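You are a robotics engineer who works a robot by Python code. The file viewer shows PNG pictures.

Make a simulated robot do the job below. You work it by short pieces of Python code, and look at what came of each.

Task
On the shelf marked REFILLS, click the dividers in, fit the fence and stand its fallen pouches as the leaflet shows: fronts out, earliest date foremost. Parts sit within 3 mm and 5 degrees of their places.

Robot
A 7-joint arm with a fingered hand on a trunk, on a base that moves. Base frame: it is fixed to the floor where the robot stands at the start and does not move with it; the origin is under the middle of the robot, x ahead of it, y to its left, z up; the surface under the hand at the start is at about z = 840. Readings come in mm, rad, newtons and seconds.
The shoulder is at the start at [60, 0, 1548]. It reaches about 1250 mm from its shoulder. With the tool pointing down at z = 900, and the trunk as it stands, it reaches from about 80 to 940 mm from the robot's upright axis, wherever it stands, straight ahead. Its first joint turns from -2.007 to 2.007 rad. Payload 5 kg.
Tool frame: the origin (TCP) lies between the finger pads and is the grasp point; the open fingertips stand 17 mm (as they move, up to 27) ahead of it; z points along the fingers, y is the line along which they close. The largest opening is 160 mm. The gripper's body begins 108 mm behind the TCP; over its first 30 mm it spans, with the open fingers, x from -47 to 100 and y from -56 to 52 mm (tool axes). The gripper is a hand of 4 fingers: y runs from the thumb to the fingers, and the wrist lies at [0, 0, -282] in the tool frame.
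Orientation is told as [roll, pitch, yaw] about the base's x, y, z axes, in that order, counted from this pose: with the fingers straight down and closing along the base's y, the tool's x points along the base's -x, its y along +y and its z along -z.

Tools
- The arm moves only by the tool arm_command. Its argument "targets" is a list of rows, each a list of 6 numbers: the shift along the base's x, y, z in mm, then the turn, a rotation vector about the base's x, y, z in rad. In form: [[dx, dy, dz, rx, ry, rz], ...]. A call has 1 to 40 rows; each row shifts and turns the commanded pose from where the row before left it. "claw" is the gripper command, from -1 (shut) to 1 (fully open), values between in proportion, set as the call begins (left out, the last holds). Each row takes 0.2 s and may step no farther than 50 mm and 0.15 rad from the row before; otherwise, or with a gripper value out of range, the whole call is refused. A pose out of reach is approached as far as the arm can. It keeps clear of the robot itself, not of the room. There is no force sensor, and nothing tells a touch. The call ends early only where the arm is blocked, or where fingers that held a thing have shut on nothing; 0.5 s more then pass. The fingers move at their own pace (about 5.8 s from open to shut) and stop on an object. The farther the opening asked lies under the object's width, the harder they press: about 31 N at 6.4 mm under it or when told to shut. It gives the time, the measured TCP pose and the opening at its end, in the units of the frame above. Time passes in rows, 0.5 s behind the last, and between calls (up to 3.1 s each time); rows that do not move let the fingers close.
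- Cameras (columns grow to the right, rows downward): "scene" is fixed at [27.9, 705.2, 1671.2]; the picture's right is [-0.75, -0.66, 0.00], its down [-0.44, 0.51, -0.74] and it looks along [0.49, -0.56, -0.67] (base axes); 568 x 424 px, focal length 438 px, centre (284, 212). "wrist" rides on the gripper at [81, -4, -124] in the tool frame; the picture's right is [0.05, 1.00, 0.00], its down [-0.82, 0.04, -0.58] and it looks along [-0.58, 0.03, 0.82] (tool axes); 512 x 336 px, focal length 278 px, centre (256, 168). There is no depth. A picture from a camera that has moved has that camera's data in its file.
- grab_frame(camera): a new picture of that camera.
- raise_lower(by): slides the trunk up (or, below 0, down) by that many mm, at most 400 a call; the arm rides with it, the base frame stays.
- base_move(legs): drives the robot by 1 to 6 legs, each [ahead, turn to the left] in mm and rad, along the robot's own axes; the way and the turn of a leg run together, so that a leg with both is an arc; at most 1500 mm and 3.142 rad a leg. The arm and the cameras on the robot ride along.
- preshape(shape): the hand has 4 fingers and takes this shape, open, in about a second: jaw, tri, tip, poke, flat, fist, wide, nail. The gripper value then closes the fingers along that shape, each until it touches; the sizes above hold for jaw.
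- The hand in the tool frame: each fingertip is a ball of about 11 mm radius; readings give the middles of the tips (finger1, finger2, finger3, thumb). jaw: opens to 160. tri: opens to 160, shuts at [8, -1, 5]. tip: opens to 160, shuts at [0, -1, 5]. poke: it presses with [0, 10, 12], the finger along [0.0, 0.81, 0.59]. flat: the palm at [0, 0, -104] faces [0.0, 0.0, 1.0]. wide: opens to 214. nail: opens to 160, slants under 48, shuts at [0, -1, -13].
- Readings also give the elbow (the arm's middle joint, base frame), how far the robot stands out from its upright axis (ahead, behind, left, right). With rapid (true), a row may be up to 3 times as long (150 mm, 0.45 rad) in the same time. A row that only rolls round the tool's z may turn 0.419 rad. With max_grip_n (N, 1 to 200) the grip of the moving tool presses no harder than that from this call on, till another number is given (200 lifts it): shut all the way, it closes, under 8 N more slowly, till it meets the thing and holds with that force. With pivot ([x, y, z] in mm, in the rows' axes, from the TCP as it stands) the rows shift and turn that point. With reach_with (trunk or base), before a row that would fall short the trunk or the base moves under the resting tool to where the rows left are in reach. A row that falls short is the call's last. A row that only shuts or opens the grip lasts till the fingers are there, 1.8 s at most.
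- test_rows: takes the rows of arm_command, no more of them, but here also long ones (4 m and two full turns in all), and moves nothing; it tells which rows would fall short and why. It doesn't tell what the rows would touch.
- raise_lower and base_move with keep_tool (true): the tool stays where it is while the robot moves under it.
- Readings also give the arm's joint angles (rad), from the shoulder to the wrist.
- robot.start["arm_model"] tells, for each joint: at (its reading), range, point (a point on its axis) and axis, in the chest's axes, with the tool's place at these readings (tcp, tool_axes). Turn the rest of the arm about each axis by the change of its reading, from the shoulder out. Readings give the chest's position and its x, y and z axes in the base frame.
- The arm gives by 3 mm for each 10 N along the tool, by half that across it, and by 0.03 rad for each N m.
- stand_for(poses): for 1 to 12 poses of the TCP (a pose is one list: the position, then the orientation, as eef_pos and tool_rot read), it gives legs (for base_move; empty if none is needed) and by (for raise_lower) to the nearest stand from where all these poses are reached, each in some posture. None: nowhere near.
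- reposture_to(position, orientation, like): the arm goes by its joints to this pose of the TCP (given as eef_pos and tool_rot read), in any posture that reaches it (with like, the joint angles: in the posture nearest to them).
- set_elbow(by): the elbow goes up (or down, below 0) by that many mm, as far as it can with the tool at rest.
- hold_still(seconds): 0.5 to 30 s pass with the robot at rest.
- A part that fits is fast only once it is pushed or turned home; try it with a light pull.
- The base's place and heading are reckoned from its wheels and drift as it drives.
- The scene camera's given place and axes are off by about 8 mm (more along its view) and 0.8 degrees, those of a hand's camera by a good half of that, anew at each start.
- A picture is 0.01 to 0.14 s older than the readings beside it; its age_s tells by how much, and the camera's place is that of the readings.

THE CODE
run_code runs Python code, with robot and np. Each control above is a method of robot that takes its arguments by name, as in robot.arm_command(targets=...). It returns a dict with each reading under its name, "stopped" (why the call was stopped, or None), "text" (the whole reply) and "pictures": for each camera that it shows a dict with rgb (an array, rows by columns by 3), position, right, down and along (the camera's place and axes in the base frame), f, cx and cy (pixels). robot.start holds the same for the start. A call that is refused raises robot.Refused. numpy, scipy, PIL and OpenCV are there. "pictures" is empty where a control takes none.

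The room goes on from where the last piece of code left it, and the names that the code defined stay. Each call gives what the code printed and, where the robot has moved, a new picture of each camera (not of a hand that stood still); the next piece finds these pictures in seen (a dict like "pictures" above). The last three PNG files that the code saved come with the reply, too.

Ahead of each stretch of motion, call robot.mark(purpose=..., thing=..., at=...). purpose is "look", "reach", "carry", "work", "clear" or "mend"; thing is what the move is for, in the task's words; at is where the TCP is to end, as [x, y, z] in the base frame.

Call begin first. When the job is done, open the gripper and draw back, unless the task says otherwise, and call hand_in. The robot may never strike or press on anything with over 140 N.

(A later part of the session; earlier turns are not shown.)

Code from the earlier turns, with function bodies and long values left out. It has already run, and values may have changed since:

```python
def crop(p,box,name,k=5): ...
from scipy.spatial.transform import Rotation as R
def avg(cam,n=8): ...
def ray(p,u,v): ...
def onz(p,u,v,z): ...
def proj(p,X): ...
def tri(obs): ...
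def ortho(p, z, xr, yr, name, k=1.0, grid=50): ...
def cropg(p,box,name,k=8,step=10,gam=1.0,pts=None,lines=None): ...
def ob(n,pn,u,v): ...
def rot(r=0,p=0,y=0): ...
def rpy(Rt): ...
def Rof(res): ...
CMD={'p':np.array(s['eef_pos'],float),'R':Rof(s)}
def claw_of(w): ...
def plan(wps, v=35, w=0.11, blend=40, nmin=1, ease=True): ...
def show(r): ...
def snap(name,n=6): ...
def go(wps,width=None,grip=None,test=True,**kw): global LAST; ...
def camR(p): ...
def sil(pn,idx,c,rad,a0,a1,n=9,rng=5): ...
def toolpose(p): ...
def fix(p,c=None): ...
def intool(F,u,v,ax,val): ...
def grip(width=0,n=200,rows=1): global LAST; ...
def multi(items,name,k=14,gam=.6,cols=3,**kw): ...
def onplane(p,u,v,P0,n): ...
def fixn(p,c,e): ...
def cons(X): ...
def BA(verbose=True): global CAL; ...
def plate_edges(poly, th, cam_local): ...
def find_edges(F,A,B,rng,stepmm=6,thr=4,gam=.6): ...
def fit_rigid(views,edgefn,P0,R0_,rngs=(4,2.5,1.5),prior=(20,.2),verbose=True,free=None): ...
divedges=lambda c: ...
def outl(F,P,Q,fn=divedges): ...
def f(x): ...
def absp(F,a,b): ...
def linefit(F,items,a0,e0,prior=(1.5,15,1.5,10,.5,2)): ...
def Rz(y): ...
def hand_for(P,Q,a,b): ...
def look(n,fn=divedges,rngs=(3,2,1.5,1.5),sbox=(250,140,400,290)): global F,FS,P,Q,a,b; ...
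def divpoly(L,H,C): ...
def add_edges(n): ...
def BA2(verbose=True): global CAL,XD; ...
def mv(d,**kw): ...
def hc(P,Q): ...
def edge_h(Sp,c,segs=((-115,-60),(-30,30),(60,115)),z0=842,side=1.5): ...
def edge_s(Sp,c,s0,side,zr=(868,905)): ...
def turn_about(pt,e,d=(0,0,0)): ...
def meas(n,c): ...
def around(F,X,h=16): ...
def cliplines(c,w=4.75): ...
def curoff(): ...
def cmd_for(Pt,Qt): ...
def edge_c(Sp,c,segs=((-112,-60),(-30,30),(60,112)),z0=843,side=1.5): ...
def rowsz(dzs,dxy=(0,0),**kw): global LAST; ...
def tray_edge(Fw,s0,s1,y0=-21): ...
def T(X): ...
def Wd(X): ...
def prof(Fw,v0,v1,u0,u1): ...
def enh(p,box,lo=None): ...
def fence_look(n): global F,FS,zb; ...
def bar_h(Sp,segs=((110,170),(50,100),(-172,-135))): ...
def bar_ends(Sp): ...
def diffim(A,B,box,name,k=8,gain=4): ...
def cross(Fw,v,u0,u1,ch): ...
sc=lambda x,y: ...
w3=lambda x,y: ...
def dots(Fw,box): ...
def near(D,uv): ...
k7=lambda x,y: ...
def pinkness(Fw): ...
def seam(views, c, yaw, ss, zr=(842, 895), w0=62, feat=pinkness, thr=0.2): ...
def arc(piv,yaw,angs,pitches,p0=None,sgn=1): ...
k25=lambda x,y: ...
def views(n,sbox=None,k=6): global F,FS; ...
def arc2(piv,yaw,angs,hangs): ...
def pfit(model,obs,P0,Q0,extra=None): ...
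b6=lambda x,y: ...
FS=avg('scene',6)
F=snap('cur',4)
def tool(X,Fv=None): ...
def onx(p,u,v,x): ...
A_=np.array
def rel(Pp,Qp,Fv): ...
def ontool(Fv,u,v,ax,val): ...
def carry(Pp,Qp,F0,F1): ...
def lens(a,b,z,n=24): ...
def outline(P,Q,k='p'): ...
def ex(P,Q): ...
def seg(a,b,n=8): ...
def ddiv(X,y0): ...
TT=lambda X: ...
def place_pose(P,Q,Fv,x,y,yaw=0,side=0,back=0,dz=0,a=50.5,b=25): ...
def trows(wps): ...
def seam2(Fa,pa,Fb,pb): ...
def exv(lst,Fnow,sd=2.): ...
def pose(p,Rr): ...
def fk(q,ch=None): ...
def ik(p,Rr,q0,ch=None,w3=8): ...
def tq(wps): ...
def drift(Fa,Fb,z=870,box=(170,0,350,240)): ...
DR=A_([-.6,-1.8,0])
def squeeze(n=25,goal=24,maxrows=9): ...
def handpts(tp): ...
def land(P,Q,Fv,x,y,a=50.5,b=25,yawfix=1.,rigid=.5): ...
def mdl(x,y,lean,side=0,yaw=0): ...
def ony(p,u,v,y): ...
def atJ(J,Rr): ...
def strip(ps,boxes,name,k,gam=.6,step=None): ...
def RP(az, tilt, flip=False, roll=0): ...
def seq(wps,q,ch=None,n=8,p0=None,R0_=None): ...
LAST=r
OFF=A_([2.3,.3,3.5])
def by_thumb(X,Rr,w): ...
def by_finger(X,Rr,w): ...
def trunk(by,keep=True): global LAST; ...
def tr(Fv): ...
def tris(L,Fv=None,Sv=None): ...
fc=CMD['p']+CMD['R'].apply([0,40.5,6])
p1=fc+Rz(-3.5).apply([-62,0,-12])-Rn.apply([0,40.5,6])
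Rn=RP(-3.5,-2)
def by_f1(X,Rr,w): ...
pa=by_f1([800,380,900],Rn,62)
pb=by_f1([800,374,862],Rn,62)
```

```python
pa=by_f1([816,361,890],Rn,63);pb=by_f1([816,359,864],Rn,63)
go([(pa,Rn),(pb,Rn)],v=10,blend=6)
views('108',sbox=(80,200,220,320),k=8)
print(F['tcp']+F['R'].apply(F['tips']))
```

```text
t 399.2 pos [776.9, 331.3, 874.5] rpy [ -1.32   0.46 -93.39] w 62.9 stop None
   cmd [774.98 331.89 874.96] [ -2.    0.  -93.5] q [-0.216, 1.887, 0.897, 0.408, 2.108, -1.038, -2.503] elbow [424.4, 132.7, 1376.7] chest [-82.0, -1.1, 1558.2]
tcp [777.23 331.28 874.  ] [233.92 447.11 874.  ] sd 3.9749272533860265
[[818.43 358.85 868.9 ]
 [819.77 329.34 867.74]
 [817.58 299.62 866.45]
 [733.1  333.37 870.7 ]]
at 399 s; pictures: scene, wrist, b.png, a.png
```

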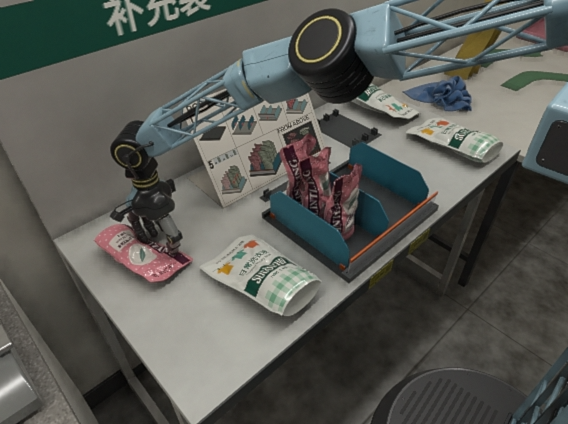

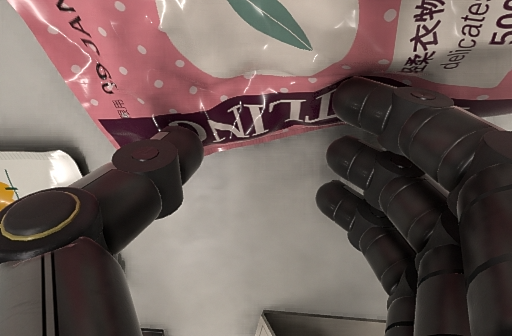

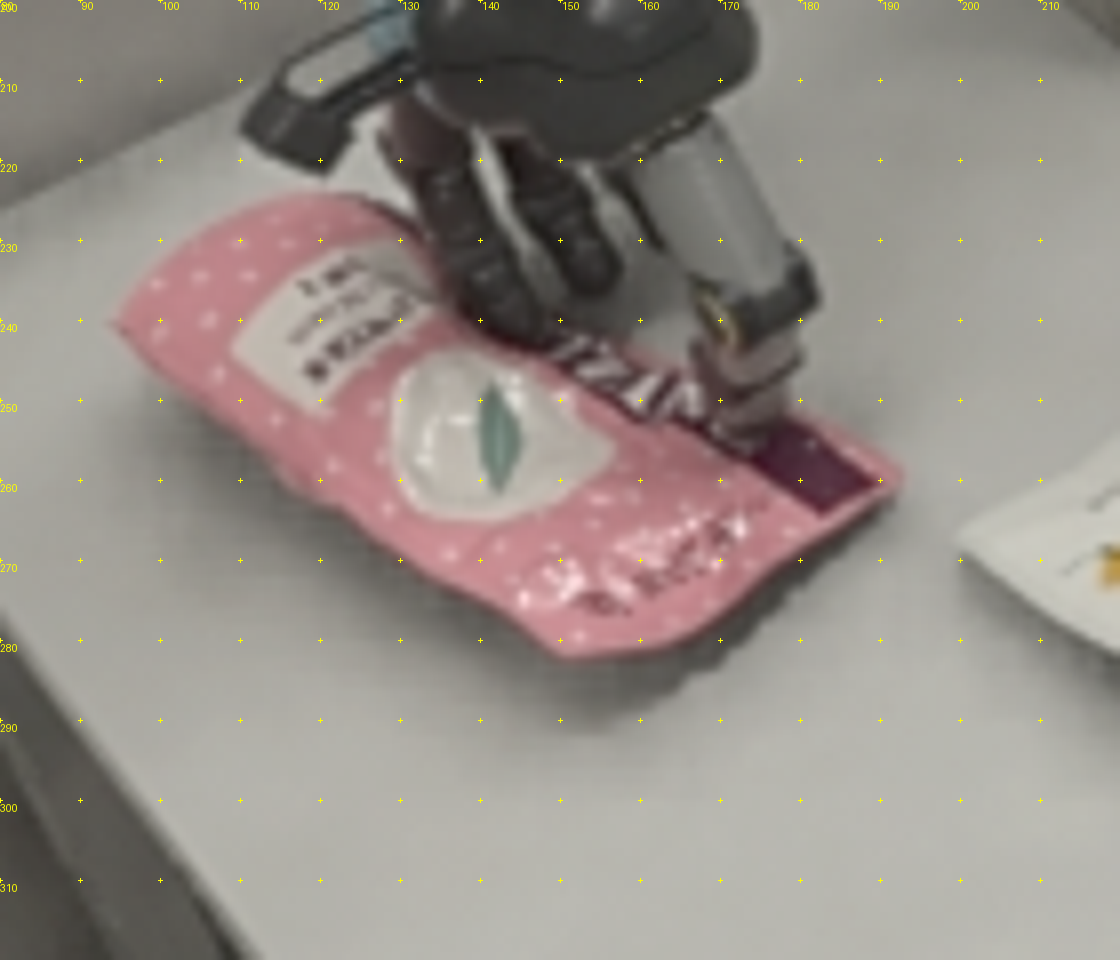

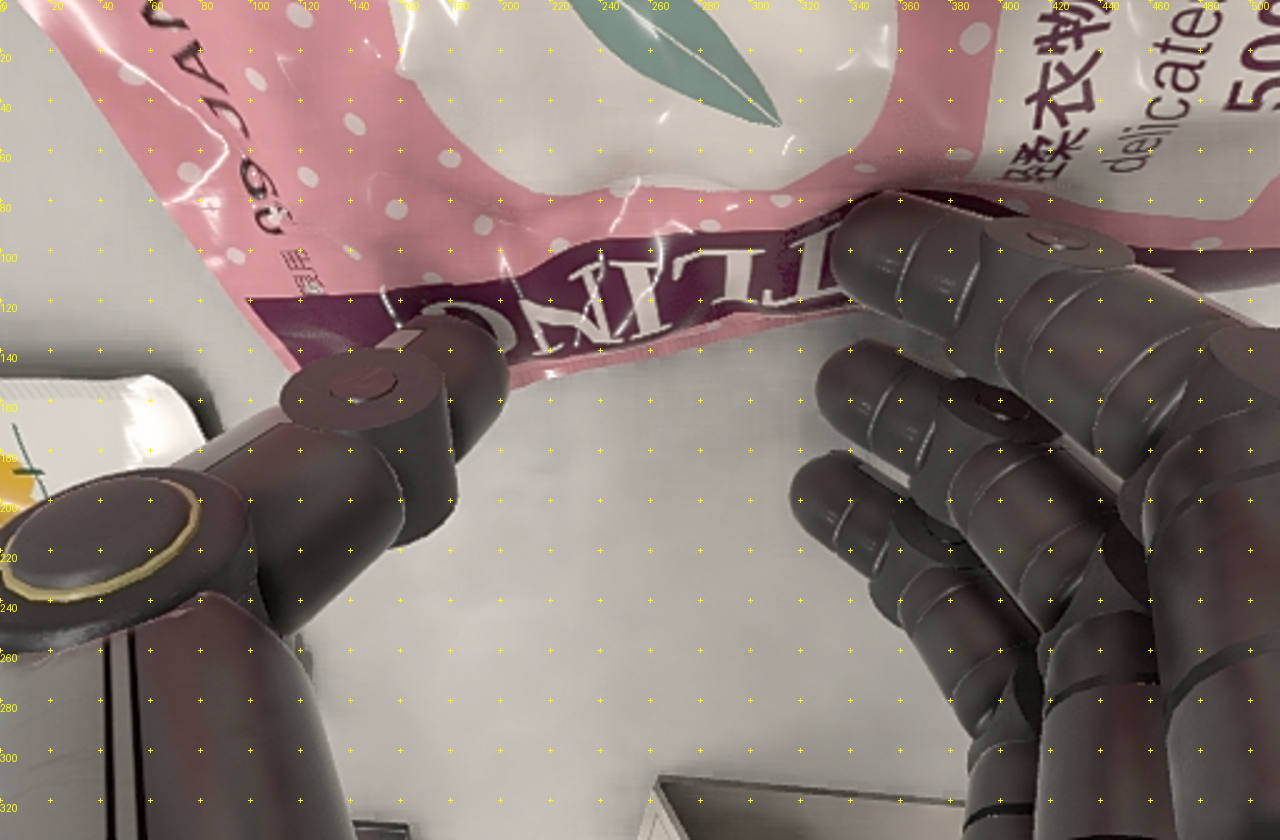

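```python
p0=CMD['p'].copy()
go([(p0+[0,-2,-3],None),(p0+[0,-4,16],None)],v=2.6,blend=1,ease=False)
views('109',sbox=(80,200,220,320),k=8)
print(F['tcp']+F['R'].apply(F['tips']))
```

```text
t 401.6 pos [773.9, 327.6, 886.5] rpy [ -1.89  -0.17 -93.11] w 63.4 stop None
   cmd [774.98 327.89 890.96] [ -2.    0.  -93.5] q [-0.18, 1.845, 0.883, 0.503, 2.093, -1.037, -2.459] elbow [436.2, 120.1, 1396.7] chest [-80.9, 1.0, 1558.0]
tcp [773.43 329.5  887.81] [230.34 444.92 887.81] sd 2.696258169561804
[[820.43 356.43 879.17]
 [815.9  327.54 881.06]
 [813.72 297.81 880.08]
 [729.26 331.52 885.  ]]
at 402 s; pictures: scene, wrist, b.png, a.png
```

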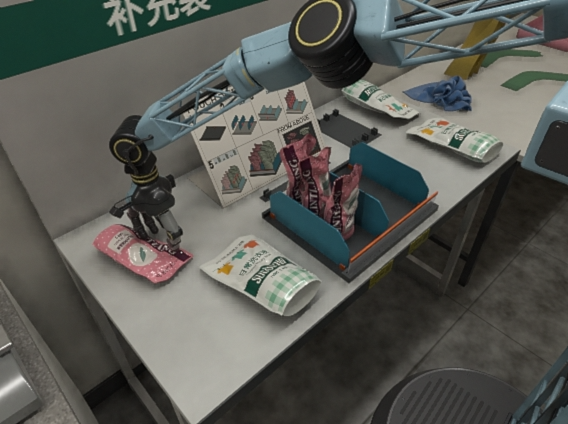

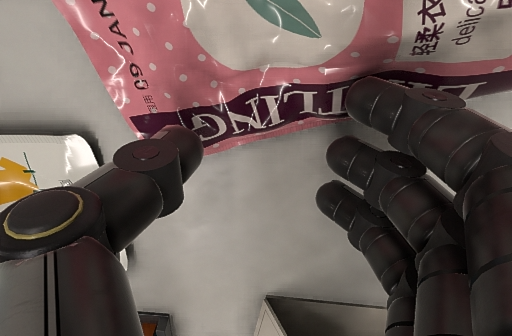

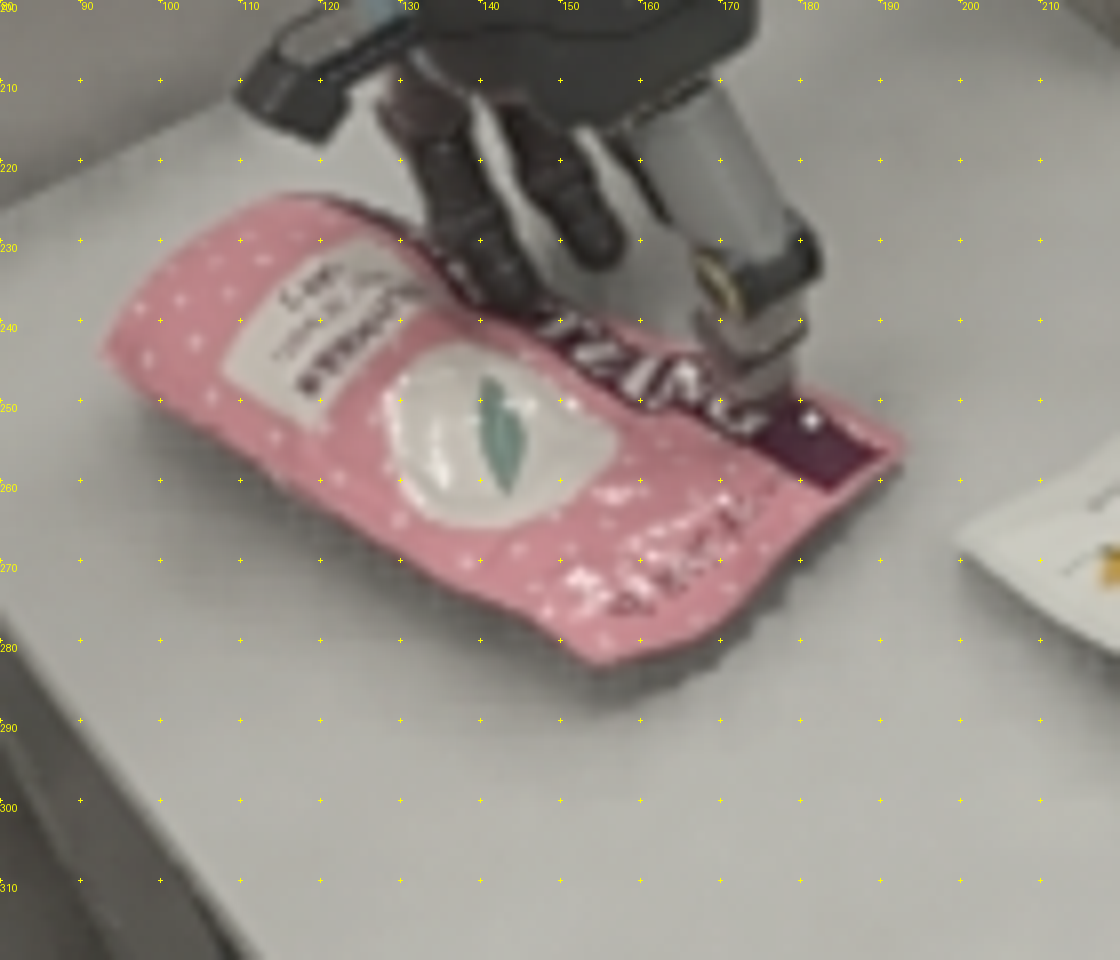

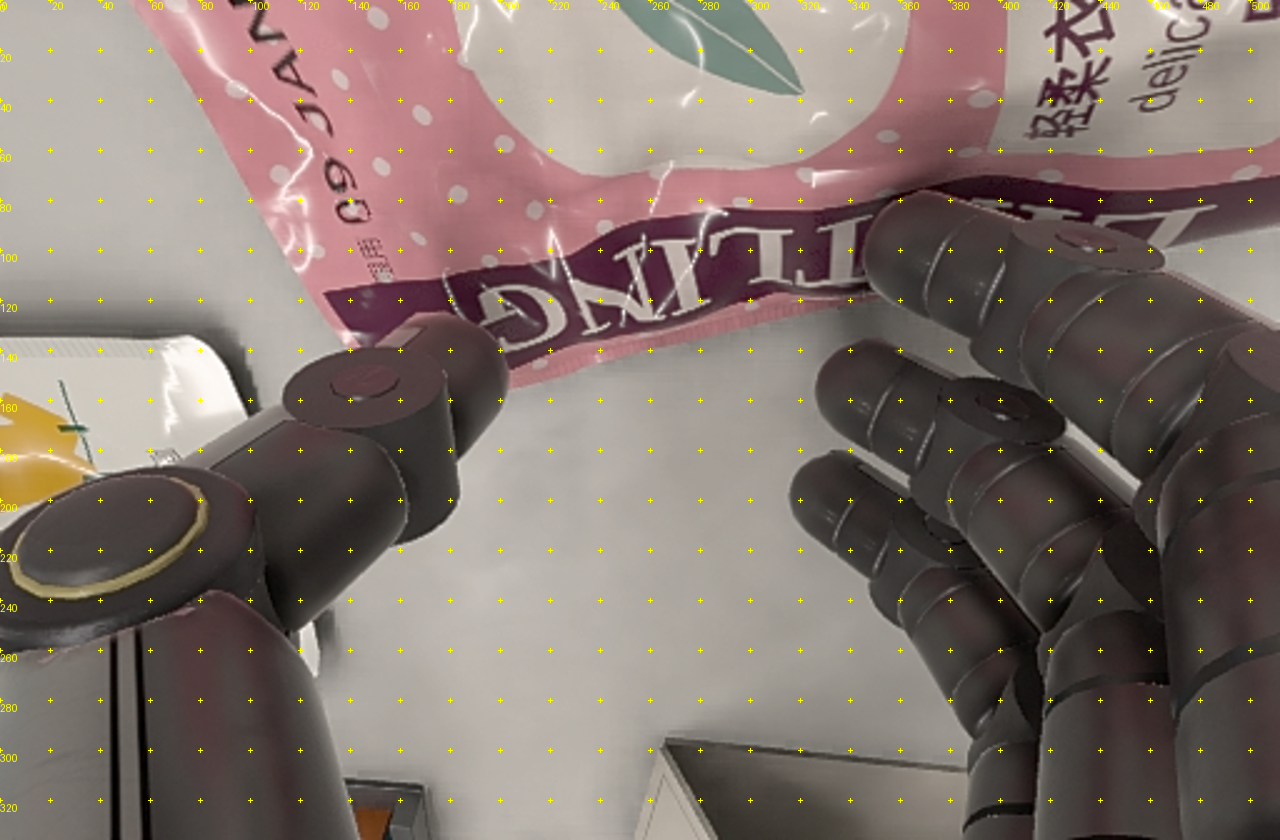

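```python
p0=CMD['p'].copy()
go([(p0+[0,-5,10],None),(p0+[-4,-8,26],None)],v=5,blend=3,ease=False)
views('110',sbox=(80,200,220,320),k=8)
print(F['tcp']+F['R'].apply(F['tips']))
```

```text
t 403.3 pos [770.6, 318.7, 914.8] rpy [ -1.89  -0.4  -93.33] w 62.6 stop None
   cmd [770.98 319.89 916.96] [ -2.    0.  -93.5] q [-0.115, 1.768, 0.86, 0.668, 2.066, -1.016, -2.379] elbow [456.5, 91.3, 1431.9] chest [-80.7, 0.8, 1558.0]
tcp [770.02 320.4  913.08] [227.96 435.51 913.08] sd 4.499776120917682
[[813.44 347.88 904.61]
 [812.47 318.29 906.29]
 [810.21 288.57 905.41]
 [725.86 322.55 910.33]]
at 403 s; pictures: scene, wrist, b.png, a.png
```

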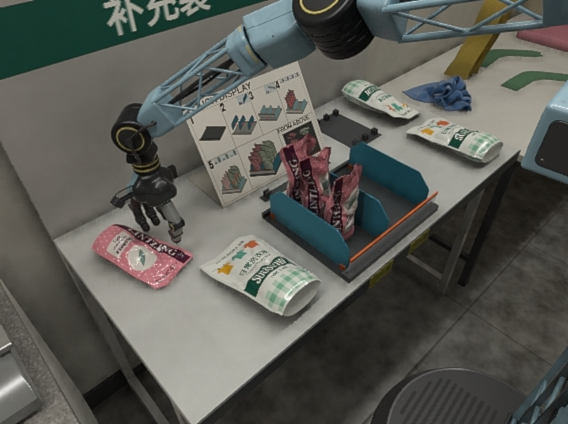

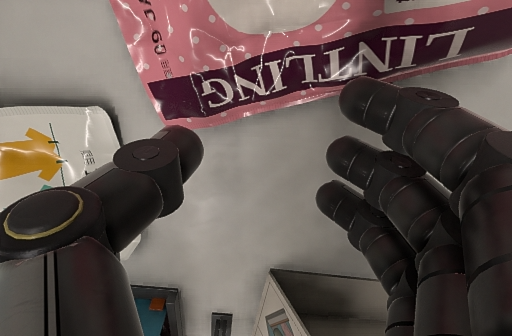

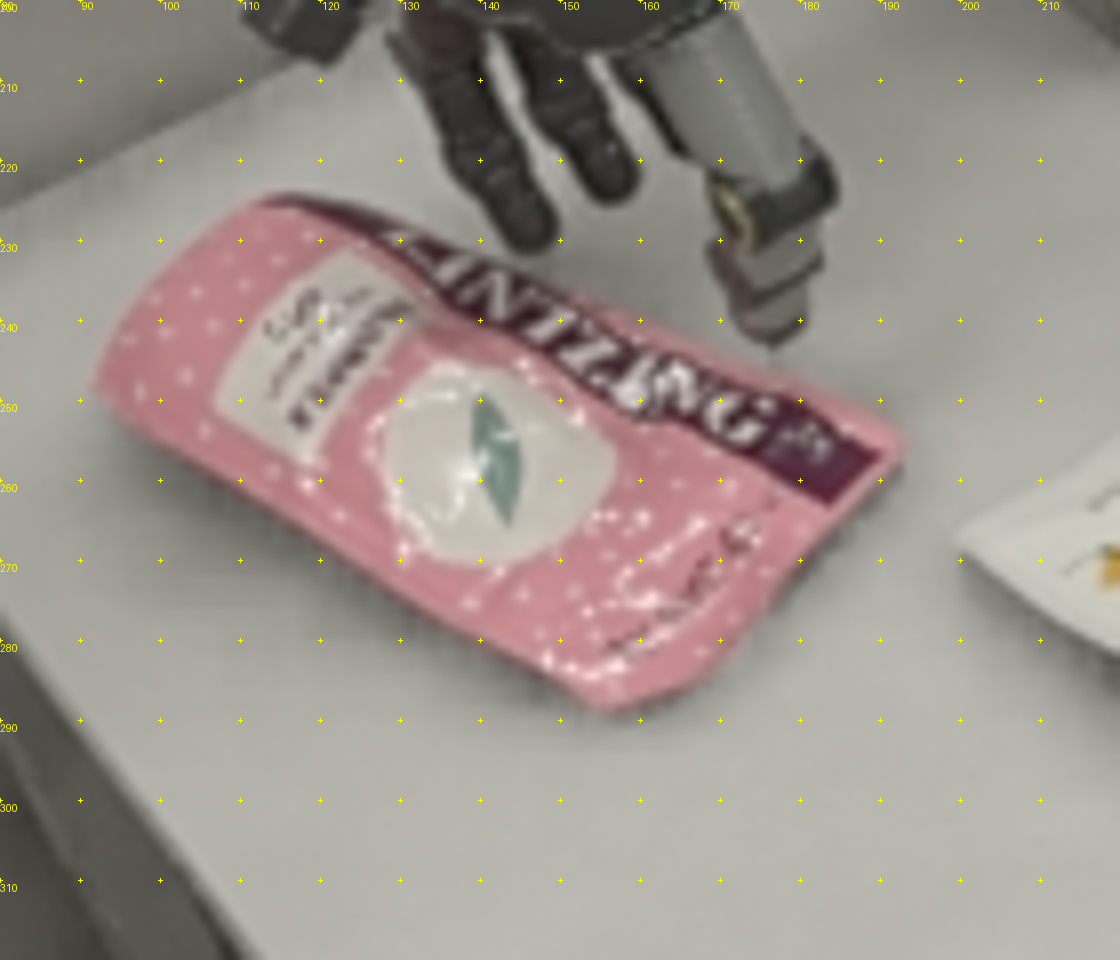

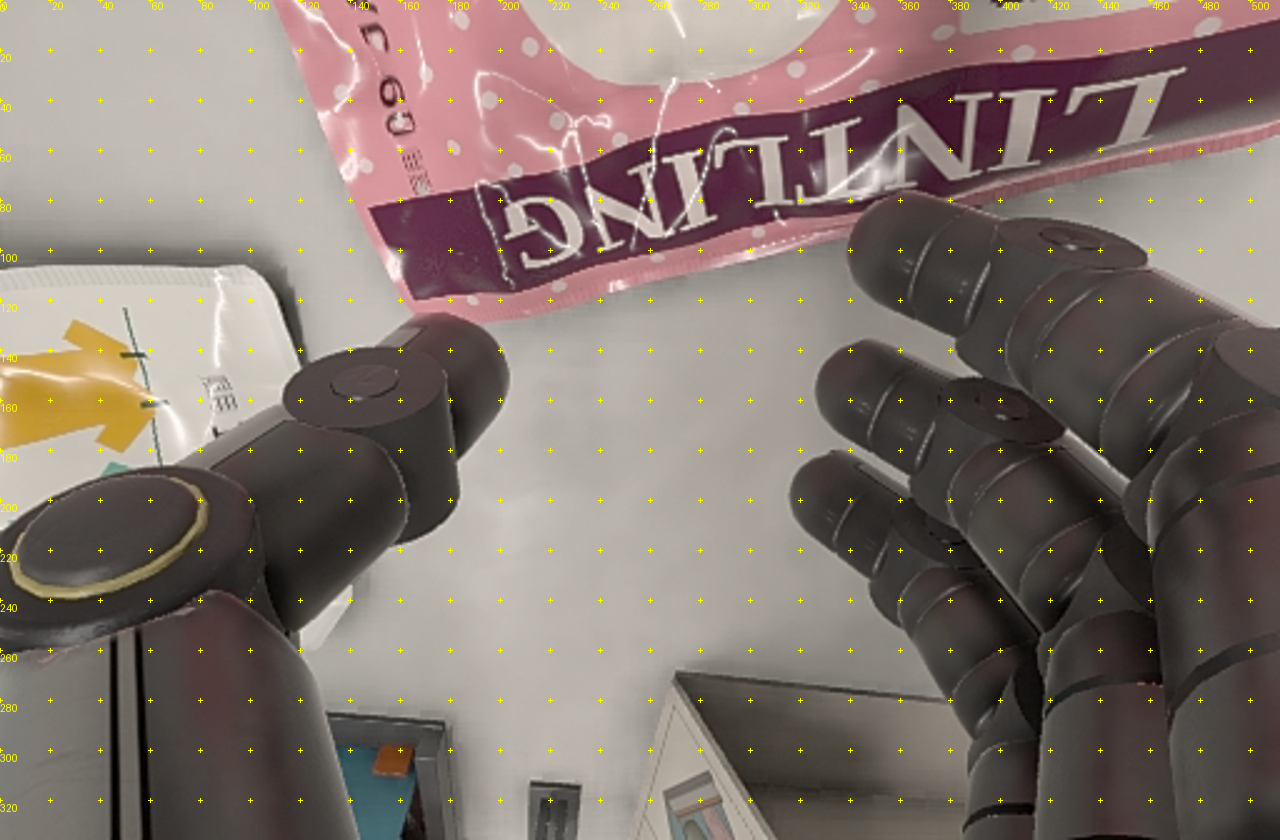

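```python
W110=F;S110=FS
for uv,z in [((200,125),850),((250,113),855),((330,92),861),((400,75),866),((450,63),867),((510,53),867)]: print(uv,onz(tr(F),*uv,z))
print(onz(FS,193.5,255.5,849),onz(FS,156,289,850),onz(FS,91,248,865))
tris([('PR',(148,82),(183.8,263)),('Pl',(165,119),(190,257)),('labTL',(385,13),(137.5,239.5))])
q=A_(LAST['joint angles']);ch=A_(LAST['chest position'])
az=106
def RG(az,tilt,flip,pre):
    # pre: tilt about the push direction (closing axis), + moves the wrist to the right of the push direction
    return Rz(az)*R.from_euler('x',pre,degrees=True)*R.from_euler('y',-tilt,degrees=True)*rot(0,0,90 if flip else -90)
u=Rz(az).apply([1,0,0]);f0=A_([765,312,853.])
path=[(by_finger(f0+u*s+[0,0,h],RG(az,t,True,pr),62),RG(az,t,True,pr)) for s,h,t,pr in [(-8,25,35,0),(0,0,35,0),(45,58,30,0),(110,58,0,-15),(110,55,0,-35)]]
for q0 in ([-.3,1.7,0,.7,-2.3,-1,3-.2],[-.3,1.7,0,.7,.8,1,0]):
    q0,e=ik(*path[0],A_(q0),ch);print(q0,e);seq(path,q0,ch)
```

```text
(200, 125) [723.8  309.37 850.  ]
(250, 113) [759.99 320.95 855.  ]
(330, 92) [809.87 337.71 861.  ]
(400, 75) [847.06 349.6  866.  ]
(450, 63) [872.03 356.49 867.  ]
(510, 53) [901.9 361.7 867. ]
[697.36 304.96 849.  ] [683.15 432.05 850.  ] [903.26 463.8  865.  ]
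PR [694.  339.7 852. ] T [150.3 446.3 852. ] [array([-0. ,  1.8]), array([-0.3,  0.3])] tool [ 13.4 -75.4  63.5]
Pl [699.5 314.2 850. ] T [158.6 421.6 850. ] [array([-0. , -0.4]), array([ 0.1, -0.1])] tool [-11.7 -68.4  65.5]
labTL [823.  379.7 881.6] T [274.1 500.2 881.6] [array([-5.1,  7.1]), array([-1.3,  0.3])] tool [60.6 49.9 29.4]
[-0.07  1.51  0.25  1.34 -1.57 -0.35  3.  ] 130.63482331360356
[761. 334. 910.] [-0.07  1.51  0.25  1.34 -1.57 -0.34  3.  ] 130.6 elbow [ 478.   47. 1548.] wrist [ 645.  168. 1133.]
[759. 342. 885.] [-0.08  1.55  0.25  1.29 -1.57 -0.34  3.  ] 130.6 elbow [ 476.   53. 1526.] wrist [ 642.  176. 1111.]
[746. 387. 940.] [-0.07  1.47  0.41  1.38 -1.57 -0.11  3.  ] 129.4 elbow [ 478.   52. 1567.] wrist [ 632.  240. 1174.]
[724. 457. 920.] [-0.35  1.57  0.45  1.01 -1.06  0.53  2.51] 110.6 elbow [ 442.  190. 1521.] wrist [ 654.  437. 1192.]
[722. 457. 916.] [-0.84  1.53 -0.36  1.26 -0.06 -0.16  2.28] 0.7 elbow [ 323.  365. 1538.] wrist [ 567.  412. 1147.]
[-0.21  1.74 -0.01  0.6   0.76  1.    1.02] 0.009266190847576065
[761. 334. 910.] [-0.21  1.74 -0.01  0.6   0.76  1.    1.02] 0.0 elbow [ 453.  103. 1431.] wrist [ 806.  179. 1141.]
[759. 342. 885.] [-0.22  1.83 -0.01  0.47  0.74  1.02  1.06] 0.0 elbow [ 440.  105. 1390.] wrist [ 803.  186. 1116.]
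[746. 387. 940.] [-0.3   1.62 -0.01  0.77  0.72  0.88  1.09] 0.0 elbow [ 453.  150. 1490.] wrist [ 785.  252. 1184.]
[724. 457. 920.] [-0.6   1.52 -0.05  1.01 -0.09  0.37  1.98] 0.0 elbow [ 394.  282. 1542.] wrist [ 654.  437. 1192.]
[722. 457. 916.] [-0.83  1.53 -0.34  1.26  0.02 -0.16  2.17] 0.0 elbow [ 328.  360. 1540.] wrist [ 567.  412. 1147.]
at 403 s; pictures: none, as the robot has not moved
```

```python
az=-77
u=Rz(az).apply([1,0,0]);f0=A_([790,458,853.])
for flip,by in ((False,by_thumb),(True,by_finger)):
  path=[(by(f0+u*s+[0,0,h],RG(az,t,flip,pr),62),RG(az,t,flip,pr)) for s,h,t,pr in [(-8,25,35,0 if flip else 25),(0,0,35,0 if flip else 25),(45,58,30,0 if flip else 25),(110,58,0,25),(110,55,0,35)]]
  for dz in (0,-150):
    print('flip',flip,dz);c=ch+[0,0,dz]
    q0,e=ik(CMD['p'],CMD['R'],q,c)
    if flip: q0=A_([-.7,1.6,0,.6,-1.2,1,-.7]);q0,e=ik(*path[0],q0,c)
    seq(path,q0,c)
```

```text
flip False 0
[786. 431. 907.] [-0.62  1.98  0.85  0.18  1.41 -1.16 -0.51] 16.5 elbow [ 323.  287. 1332.] wrist [ 641.  551. 1123.]
[788. 423. 882.] [-0.61  2.01  0.84  0.18  1.41 -1.12 -0.5 ] 22.9 elbow [ 321.  280. 1321.] wrist [ 637.  538. 1102.]
[800. 377. 937.] [-0.61  2.    0.84  0.03  1.54 -1.13 -0.69] 20.2 elbow [ 324.  281. 1325.] wrist [ 686.  510. 1151.]
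[825. 308. 918.] [-0.36  1.98  0.85  0.03  2.18 -0.85 -1.35] 75.5 elbow [ 385.  187. 1332.] wrist [ 796.  318. 1162.]
[824. 308. 915.] [-0.37  2.02  0.86  0.03  2.07 -0.68 -1.25] 102.6 elbow [ 374.  190. 1315.] wrist [ 777.  325. 1130.]
flip False -150
[786. 431. 907.] [-0.42  1.67  0.85  0.73  1.37 -1.35 -0.33] 0.0 elbow [ 416.  234. 1332.] wrist [ 655.  567. 1116.]
[788. 423. 882.] [-0.43  1.71  0.85  0.69  1.35 -1.32 -0.34] 0.0 elbow [ 412.  234. 1313.] wrist [ 656.  559. 1091.]
[800. 377. 937.] [-0.25  1.54  0.85  1.01  1.35 -1.27 -0.27] 0.0 elbow [ 456.  154. 1394.] wrist [ 667.  492. 1158.]
[825. 308. 918.] [ 0.11  1.45  0.85  1.3   1.43 -0.68 -0.41] 0.0 elbow [ 479.  -21. 1438.] wrist [ 709.  282. 1173.]
[824. 308. 915.] [ 0.15  1.47  0.85  1.42  0.99 -0.66 -0.04] 0.0 elbow [ 478.  -41. 1429.] wrist [ 667.  272. 1145.]
flip True 0
[797. 436. 910.] [-0.64  1.89  0.02  0.18 -0.6   1.21 -0.95] 75.3 elbow [ 347.  277. 1359.] wrist [ 686.  532. 1174.]
[799. 429. 885.] [-0.63  1.92  0.03  0.18 -0.61  1.18 -0.94] 80.7 elbow [ 345.  271. 1348.] wrist [ 683.  520. 1153.]
[810. 383. 940.] [-0.57  1.86  0.05  0.18 -0.56  1.23 -1.04] 75.8 elbow [ 370.  253. 1373.] wrist [ 732.  486. 1202.]
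[824. 310. 920.] [-0.37  1.98  0.05  0.03 -0.15  0.85 -1.36] 76.2 elbow [ 390.  164. 1322.] wrist [ 796.  321. 1164.]
[823. 310. 916.] [-0.39  2.01  0.05  0.03 -0.24  0.67 -1.27] 103.6 elbow [ 379.  166. 1305.] wrist [ 776.  327. 1131.]
flip True -150
[797. 436. 910.] [-0.65  1.75  0.02  0.18 -0.57  1.41 -1.03] 38.7 elbow [ 364.  293. 1276.] wrist [ 720.  563. 1154.]
[799. 429. 885.] [-0.64  1.78  0.02  0.18 -0.58  1.38 -1.02] 41.4 elbow [ 364.  288. 1264.] wrist [ 719.  553. 1131.]
[810. 383. 940.] [-0.57  1.72  0.03  0.18 -0.53  1.43 -1.11] 37.3 elbow [ 388.  267. 1293.] wrist [ 766.  512. 1187.]
[824. 310. 920.] [-0.37  1.8   0.04  0.03 -0.12  1.13 -1.39] 114.8 elbow [ 422.  176. 1253.] wrist [ 848.  341. 1175.]
[823. 310. 916.] [-0.39  1.82  0.03  0.03 -0.18  0.99 -1.32] 147.4 elbow [ 416.  181. 1242.] wrist [ 837.  353. 1153.]
at 403 s; pictures: none, as the robot has not moved
```

```python
az=-80;u=Rz(az).apply([1,0,0]);sm=A_([789,447.5,853.])+DR
Rg=RG(az,35,False,25)
pa=by_thumb(sm-u*24+[0,0,5],Rg,63)
robot.mark(purpose='reach',thing='pink pouch 09 JAN 28',at=[float(x) for x in pa])
trunk(-150)
go([([775,385,925],RG(-45,15,False,12)),(pa+[0,0,28],Rg),(pa,Rg)],width=63,v=20,w=.12,blend=15)
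views('111',sbox=(80,200,220,320),k=8)
print(F['tcp']+F['R'].apply(F['tips']))
```

```text
trunk moved; tcp change [ 0.   0.9 -0.8] None
t 406.2 pos [770.6, 319.6, 914.0] rpy [ -1.89  -0.29 -93.33] w 62.6 stop None
   cmd [770.98 319.89 916.96] [ -2.    0.  -93.5] q [-0.019, 1.506, 0.853, 0.979, 2.107, -1.061, -2.26] elbow [479.2, 42.9, 1414.7] chest [-80.7, -0.3, 1409.0]
t 410.0 pos [778.9, 434.4, 883.6] rpy [  35.29   24.75 -169.82] w 62.2 stop None
   cmd [780.1  434.51 887.22] [  35.   25. -170.] q [-0.606, 1.648, 0.342, 0.585, 1.922, -1.201, -0.372] elbow [379.0, 296.6, 1330.5] chest [-80.6, 0.0, 1408.6]
tcp [780.7  435.78 882.93] [225.86 551.36 882.93] sd 4.838584892674406
[[806.52 401.56 912.49]
 [779.34 397.01 901.57]
 [753.22 392.12 888.02]
 [786.41 470.83 856.44]]
at 410 s; pictures: scene, wrist, b.png, a.png
```

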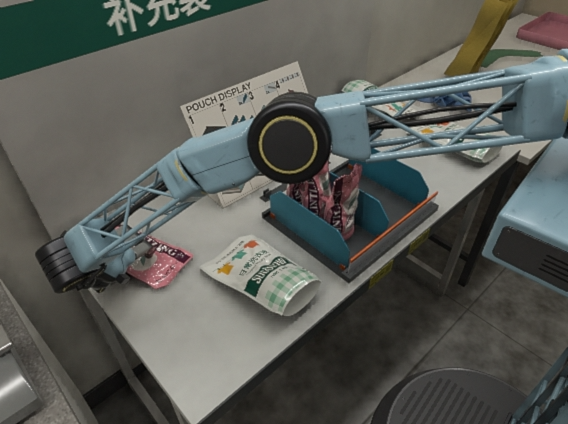

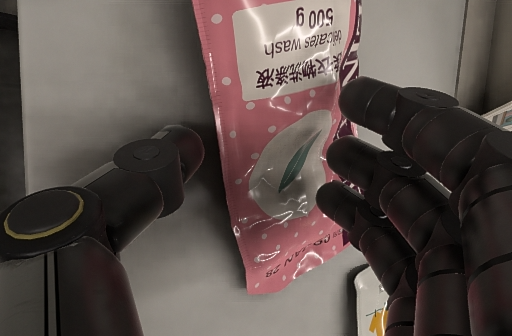

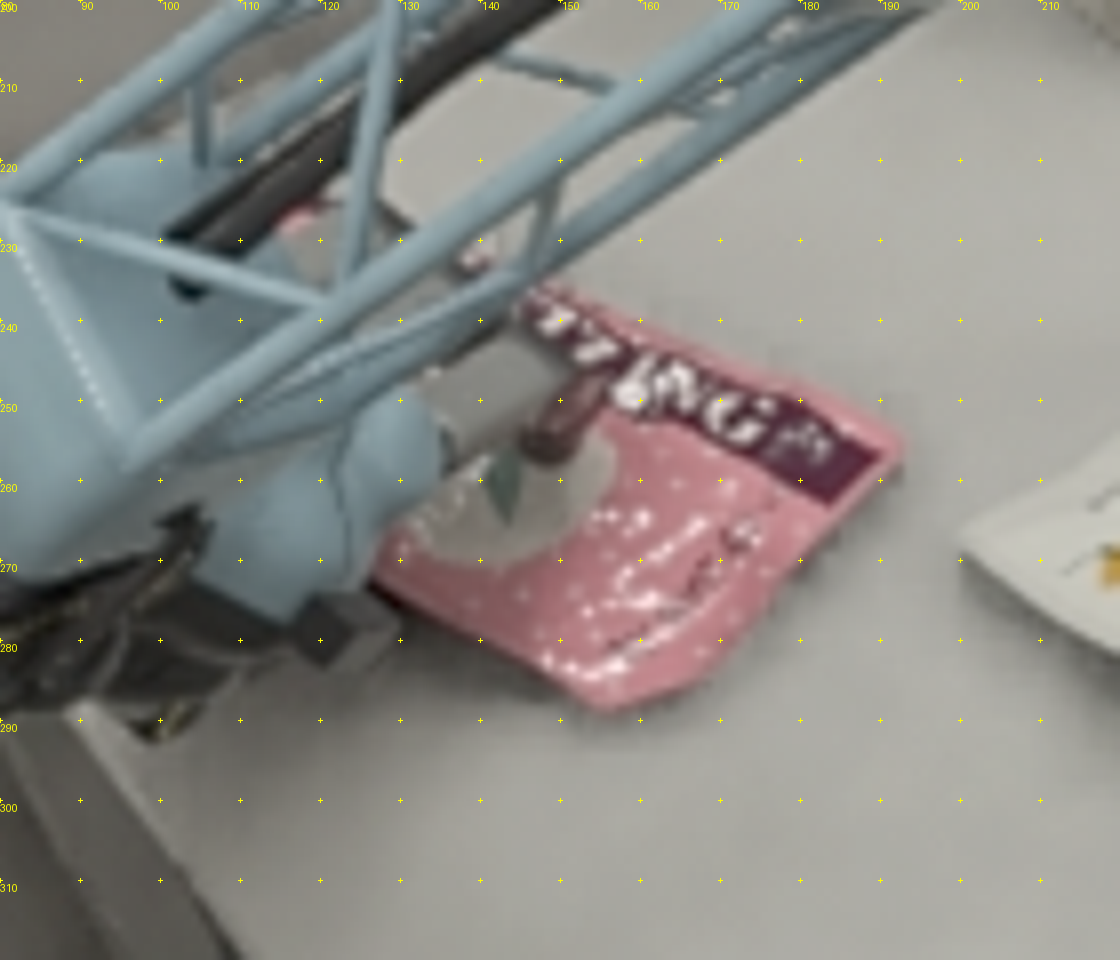

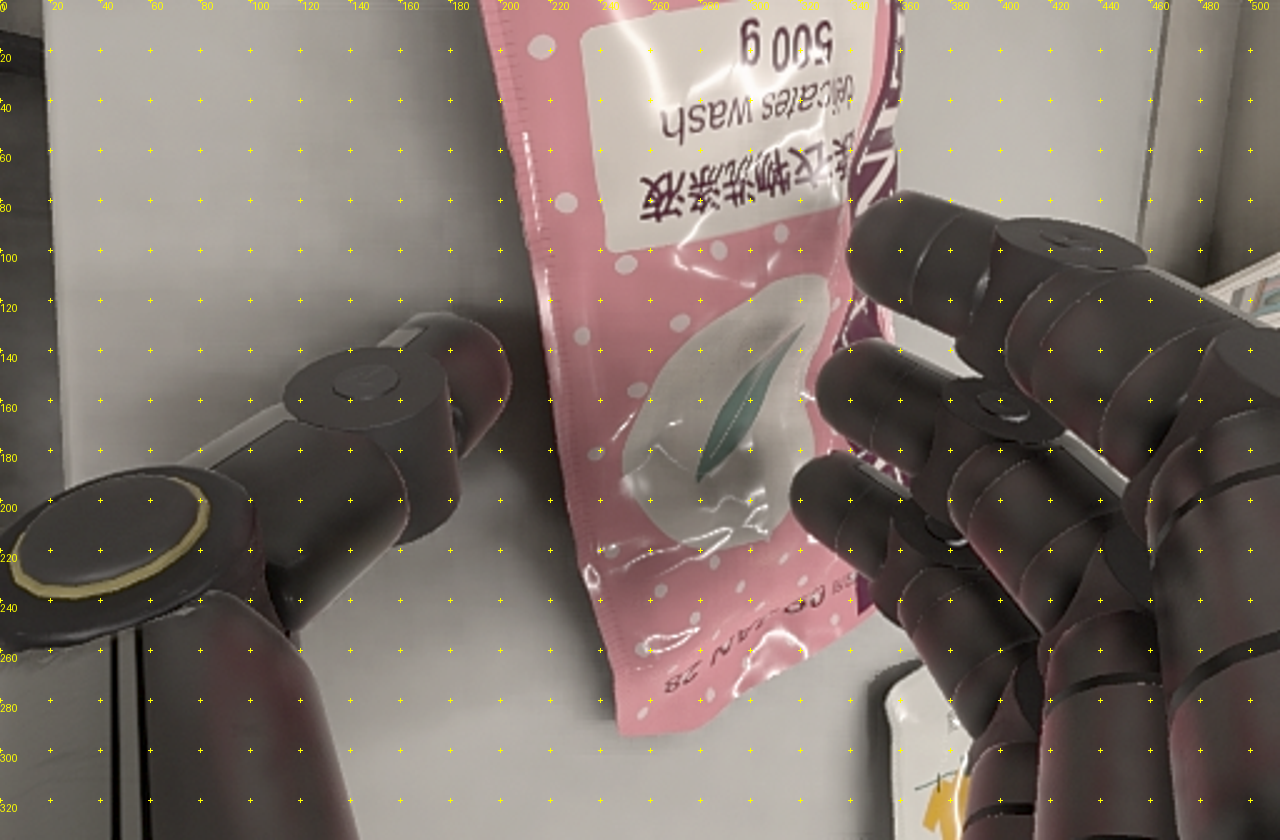

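```python
W111=F
tris([('CL',(247,294),(156,289)),('labTR',(243.5,100),(118.5,258)),('labBR',(232,13),(106.5,250.3)),('leafb',(322,129),(139.3,248.3)),('leaft',(278,194),(143.8,266)),('d',(233,134),(122.3,264.5)),('d',(226,81),(112,259.5)),('d',(216.5,19),(105.7,253.8))],F,S110)
seam2(tr(F),[(196,20),(204,60),(211,100),(216,130),(220,160),(226,200),(236,245)],S110,[(91,249),(110,260.5),(128,272.5),(140,280),(156,289.5)])
```

```text
CL [686.3 431.4 845.6] T [132.5 536.6 845.6] [array([ 1.2, -0.3]), array([-0.2,  0.3])] tool [-101.6   -5.3  -10.8]
labTR [811.2 442.1 873.7] T [255.5 561.  873.7] [array([ 1.8, -0.6]), array([-0.2,  0.4])] tool [ 23.6 -11.6  17.6]
labBR [848.4 449.5 881. ] T [291.7 572.4 881. ] [array([ 2.7, -1.2]), array([-0.2,  0.5])] tool [ 61.1 -17.5  24.8]
leafb [794.2 391.7 878.5] T [244.2 509.1 878.5] [array([ 1.6, -0.8]), array([-0. ,  0.4])] tool [ 2.4 35.2 32.3]
leaft [754.8 412.3 859.8] T [202.7 525.2 859.8] [array([ 1.4, -0.4]), array([-0.1,  0.3])] tool [-37.4  11.7  18.4]
d [794.4 445.1 865.3] T [238.4 562.1 865.3] [array([ 1.1, -0.3]), array([-0.1,  0.2])] tool [  5.5 -16.9  14.9]
d [819.3 453.8 874.9] T [262.2 573.6 874.9] [array([-1.6,  0.5]), array([ 0.2, -0.3])] tool [ 33.2 -21.6  14.3]
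d [847.  454.6 874.4] T [289.6 577.4 874.4] [array([ 1.5, -0.5]), array([-0.1,  0.3])] tool [ 57.9 -25.2  26.3]
(196, 20) [870.36 436.47 807.27] [ 0. -0.]
(204, 60) [840.18 441.4  826.11] [-0.  0.]
(211, 100) [815.03 441.82 832.82] [ 0. -0.]
(216, 130) [796.48 440.62 834.19] [ 0. -0.]
(220, 160) [773.74 426.45 807.51] [ 0. -0.]
(226, 200) [738.19 416.19 793.75] [ 0.9 -0.2]
(236, 245) [710.7  424.58 821.3 ] [ 0.7 -0.2]
at 410 s; pictures: none, as the robot has not moved
```

```python
t0=A_([800,456,853.])+DR
def TP(s,h,t,pre=25,ax=0,w=63): 
    Rr=RG(az,t,False,pre);return (by_thumb(t0+u*s+[0,0,h]+Rz(az).apply([0,-ax,0]),Rr,w),Rr)
robot.mark(purpose='work',thing='pink pouch 09 JAN 28',at=[float(x) for x in TP(110,58,0)[0]])
go([TP(-12,0,35),TP(1,0,35),TP(8,10,35),TP(20,29,35),TP(38,50,33)],v=7,blend=2)
views('112',sbox=(80,200,220,320),k=8)
print(F['tcp']+F['R'].apply(F['tips']))
```

```text
t 413.5 pos [801.2, 380.2, 926.8] rpy [  33.4    24.69 -169.82] w 63.0 stop None
   cmd [802.53 381.08 931.14] [  33.   25. -170.] q [-0.506, 1.473, 0.305, 0.866, 1.911, -1.089, -0.312] elbow [407.5, 252.5, 1417.7] chest [-80.7, 0.0, 1409.0]
tcp [801.94 378.92 927.26] [253.23 497.19 927.26] sd 3.3638718472934728
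[[828.65 344.28 955.51]
 [801.42 339.61 944.77]
 [775.23 334.68 931.38]
 [806.77 414.82 901.75]]
at 413 s; pictures: scene, wrist, b.png, a.png
```

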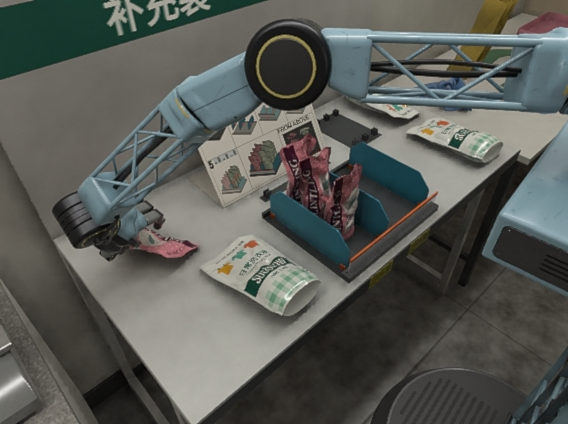

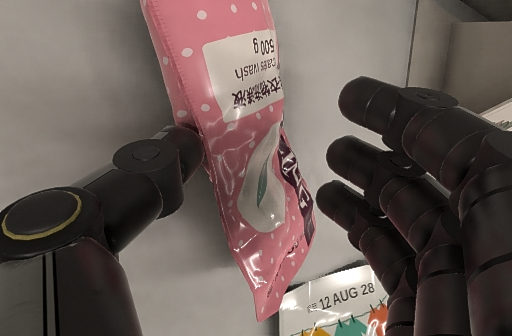

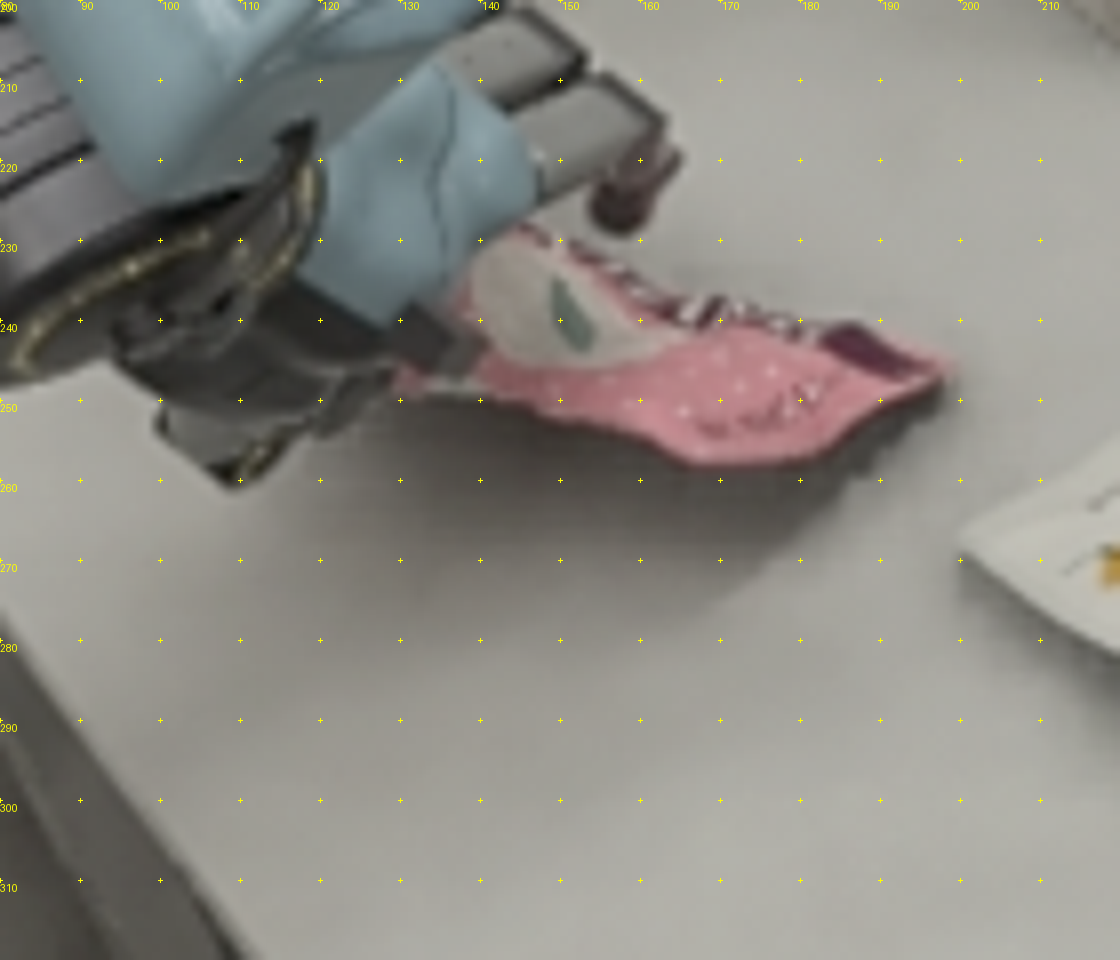

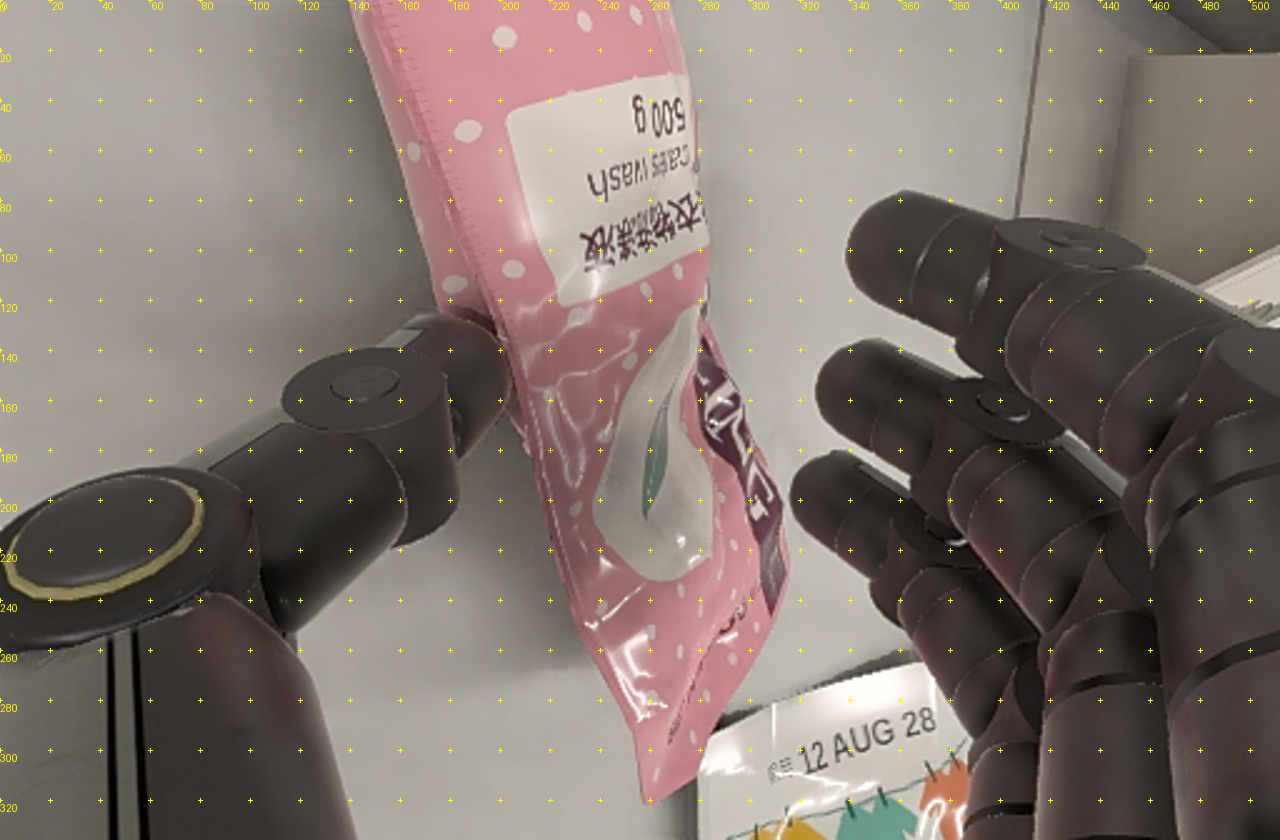

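```python
o=tris([('CL',(258,321),(166.5,258)),('leafb',(272,152),(149.3,234)),('leaft',(258.5,208),(154,244.5)),('PR',(309,248),(191.5,247))])
print(onz(FS,199.5,245.5,843),onz(tr(F),316,228,843))
for z in (905,912,920): print([onz(tr(F),*uv,z).round() for uv in [(150,0),(183,90),(203,140),(214,180),(233,250)]])
```

```text
CL [696.2 376.9 904.1] T [148.4 483.5 904.1] [array([-2.4,  0.4]), array([ 0.4, -0.6])] tool [-105.4   -0.2  -27.1]
leafb [801.7 352.4 893.7] T [256.  470.8 893.7] [array([ 1.6, -0.3]), array([-0.2,  0.4])] tool [-19.2   7.6  38.8]
leaft [765.5 364.8 891.9] T [218.6 479.1 891.9] [array([-0.6,  0.1]), array([ 0.1, -0.2])] tool [-50.4  -1.2  18.3]
PR [709.5 297.5 866.5] T [170.3 406.1 866.5] [array([-0.5,  0.1]), array([ 0.1, -0.2])] tool [-122.    48.2   45.5]
[717.03 268.83 843.  ] [713.47 265.76 843.  ]
[array([876., 425., 905.]), array([837., 413., 905.]), array([813., 405., 905.]), array([791., 400., 905.]), array([749., 391., 905.])]
[array([873., 427., 912.]), array([837., 416., 912.]), array([813., 407., 912.]), array([793., 403., 912.]), array([752., 394., 912.])]
[array([870., 429., 920.]), array([836., 418., 920.]), array([814., 410., 920.]), array([794., 406., 920.]), array([756., 398., 920.])]
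at 413 s; pictures: none, as the robot has not moved
```

```python
t0=t0+u*38;az=-71;u=Rz(az).apply([1,0,0])
go([TP(22,67,26),TP(48,72,13,27),TP(76,66,3,30)],v=8,w=.07,blend=6)
views('113',sbox=(100,170,240,290),k=8)
print(F['tcp']+F['R'].apply(F['tips']))
```

```text
t 416.7 pos [841.8, 302.2, 925.6] rpy [   3.55   29.62 -160.66] w 63.2 stop None
   cmd [843.82 302.9  927.92] [   3.   30. -161.] q [-0.162, 1.267, 0.319, 1.321, 1.644, -0.286, -0.298] elbow [460.3, 93.1, 1521.1] chest [-80.8, -0.2, 1408.6]
tcp [842.66 302.78 926.12] [302.09 426.   926.12] sd 5.070915102580353
[[883.31 272.21 937.27]
 [858.54 262.84 923.94]
 [834.51 254.82 908.2 ]
 [831.02 345.07 919.89]]
at 417 s; pictures: scene, wrist, b.png, a.png
```

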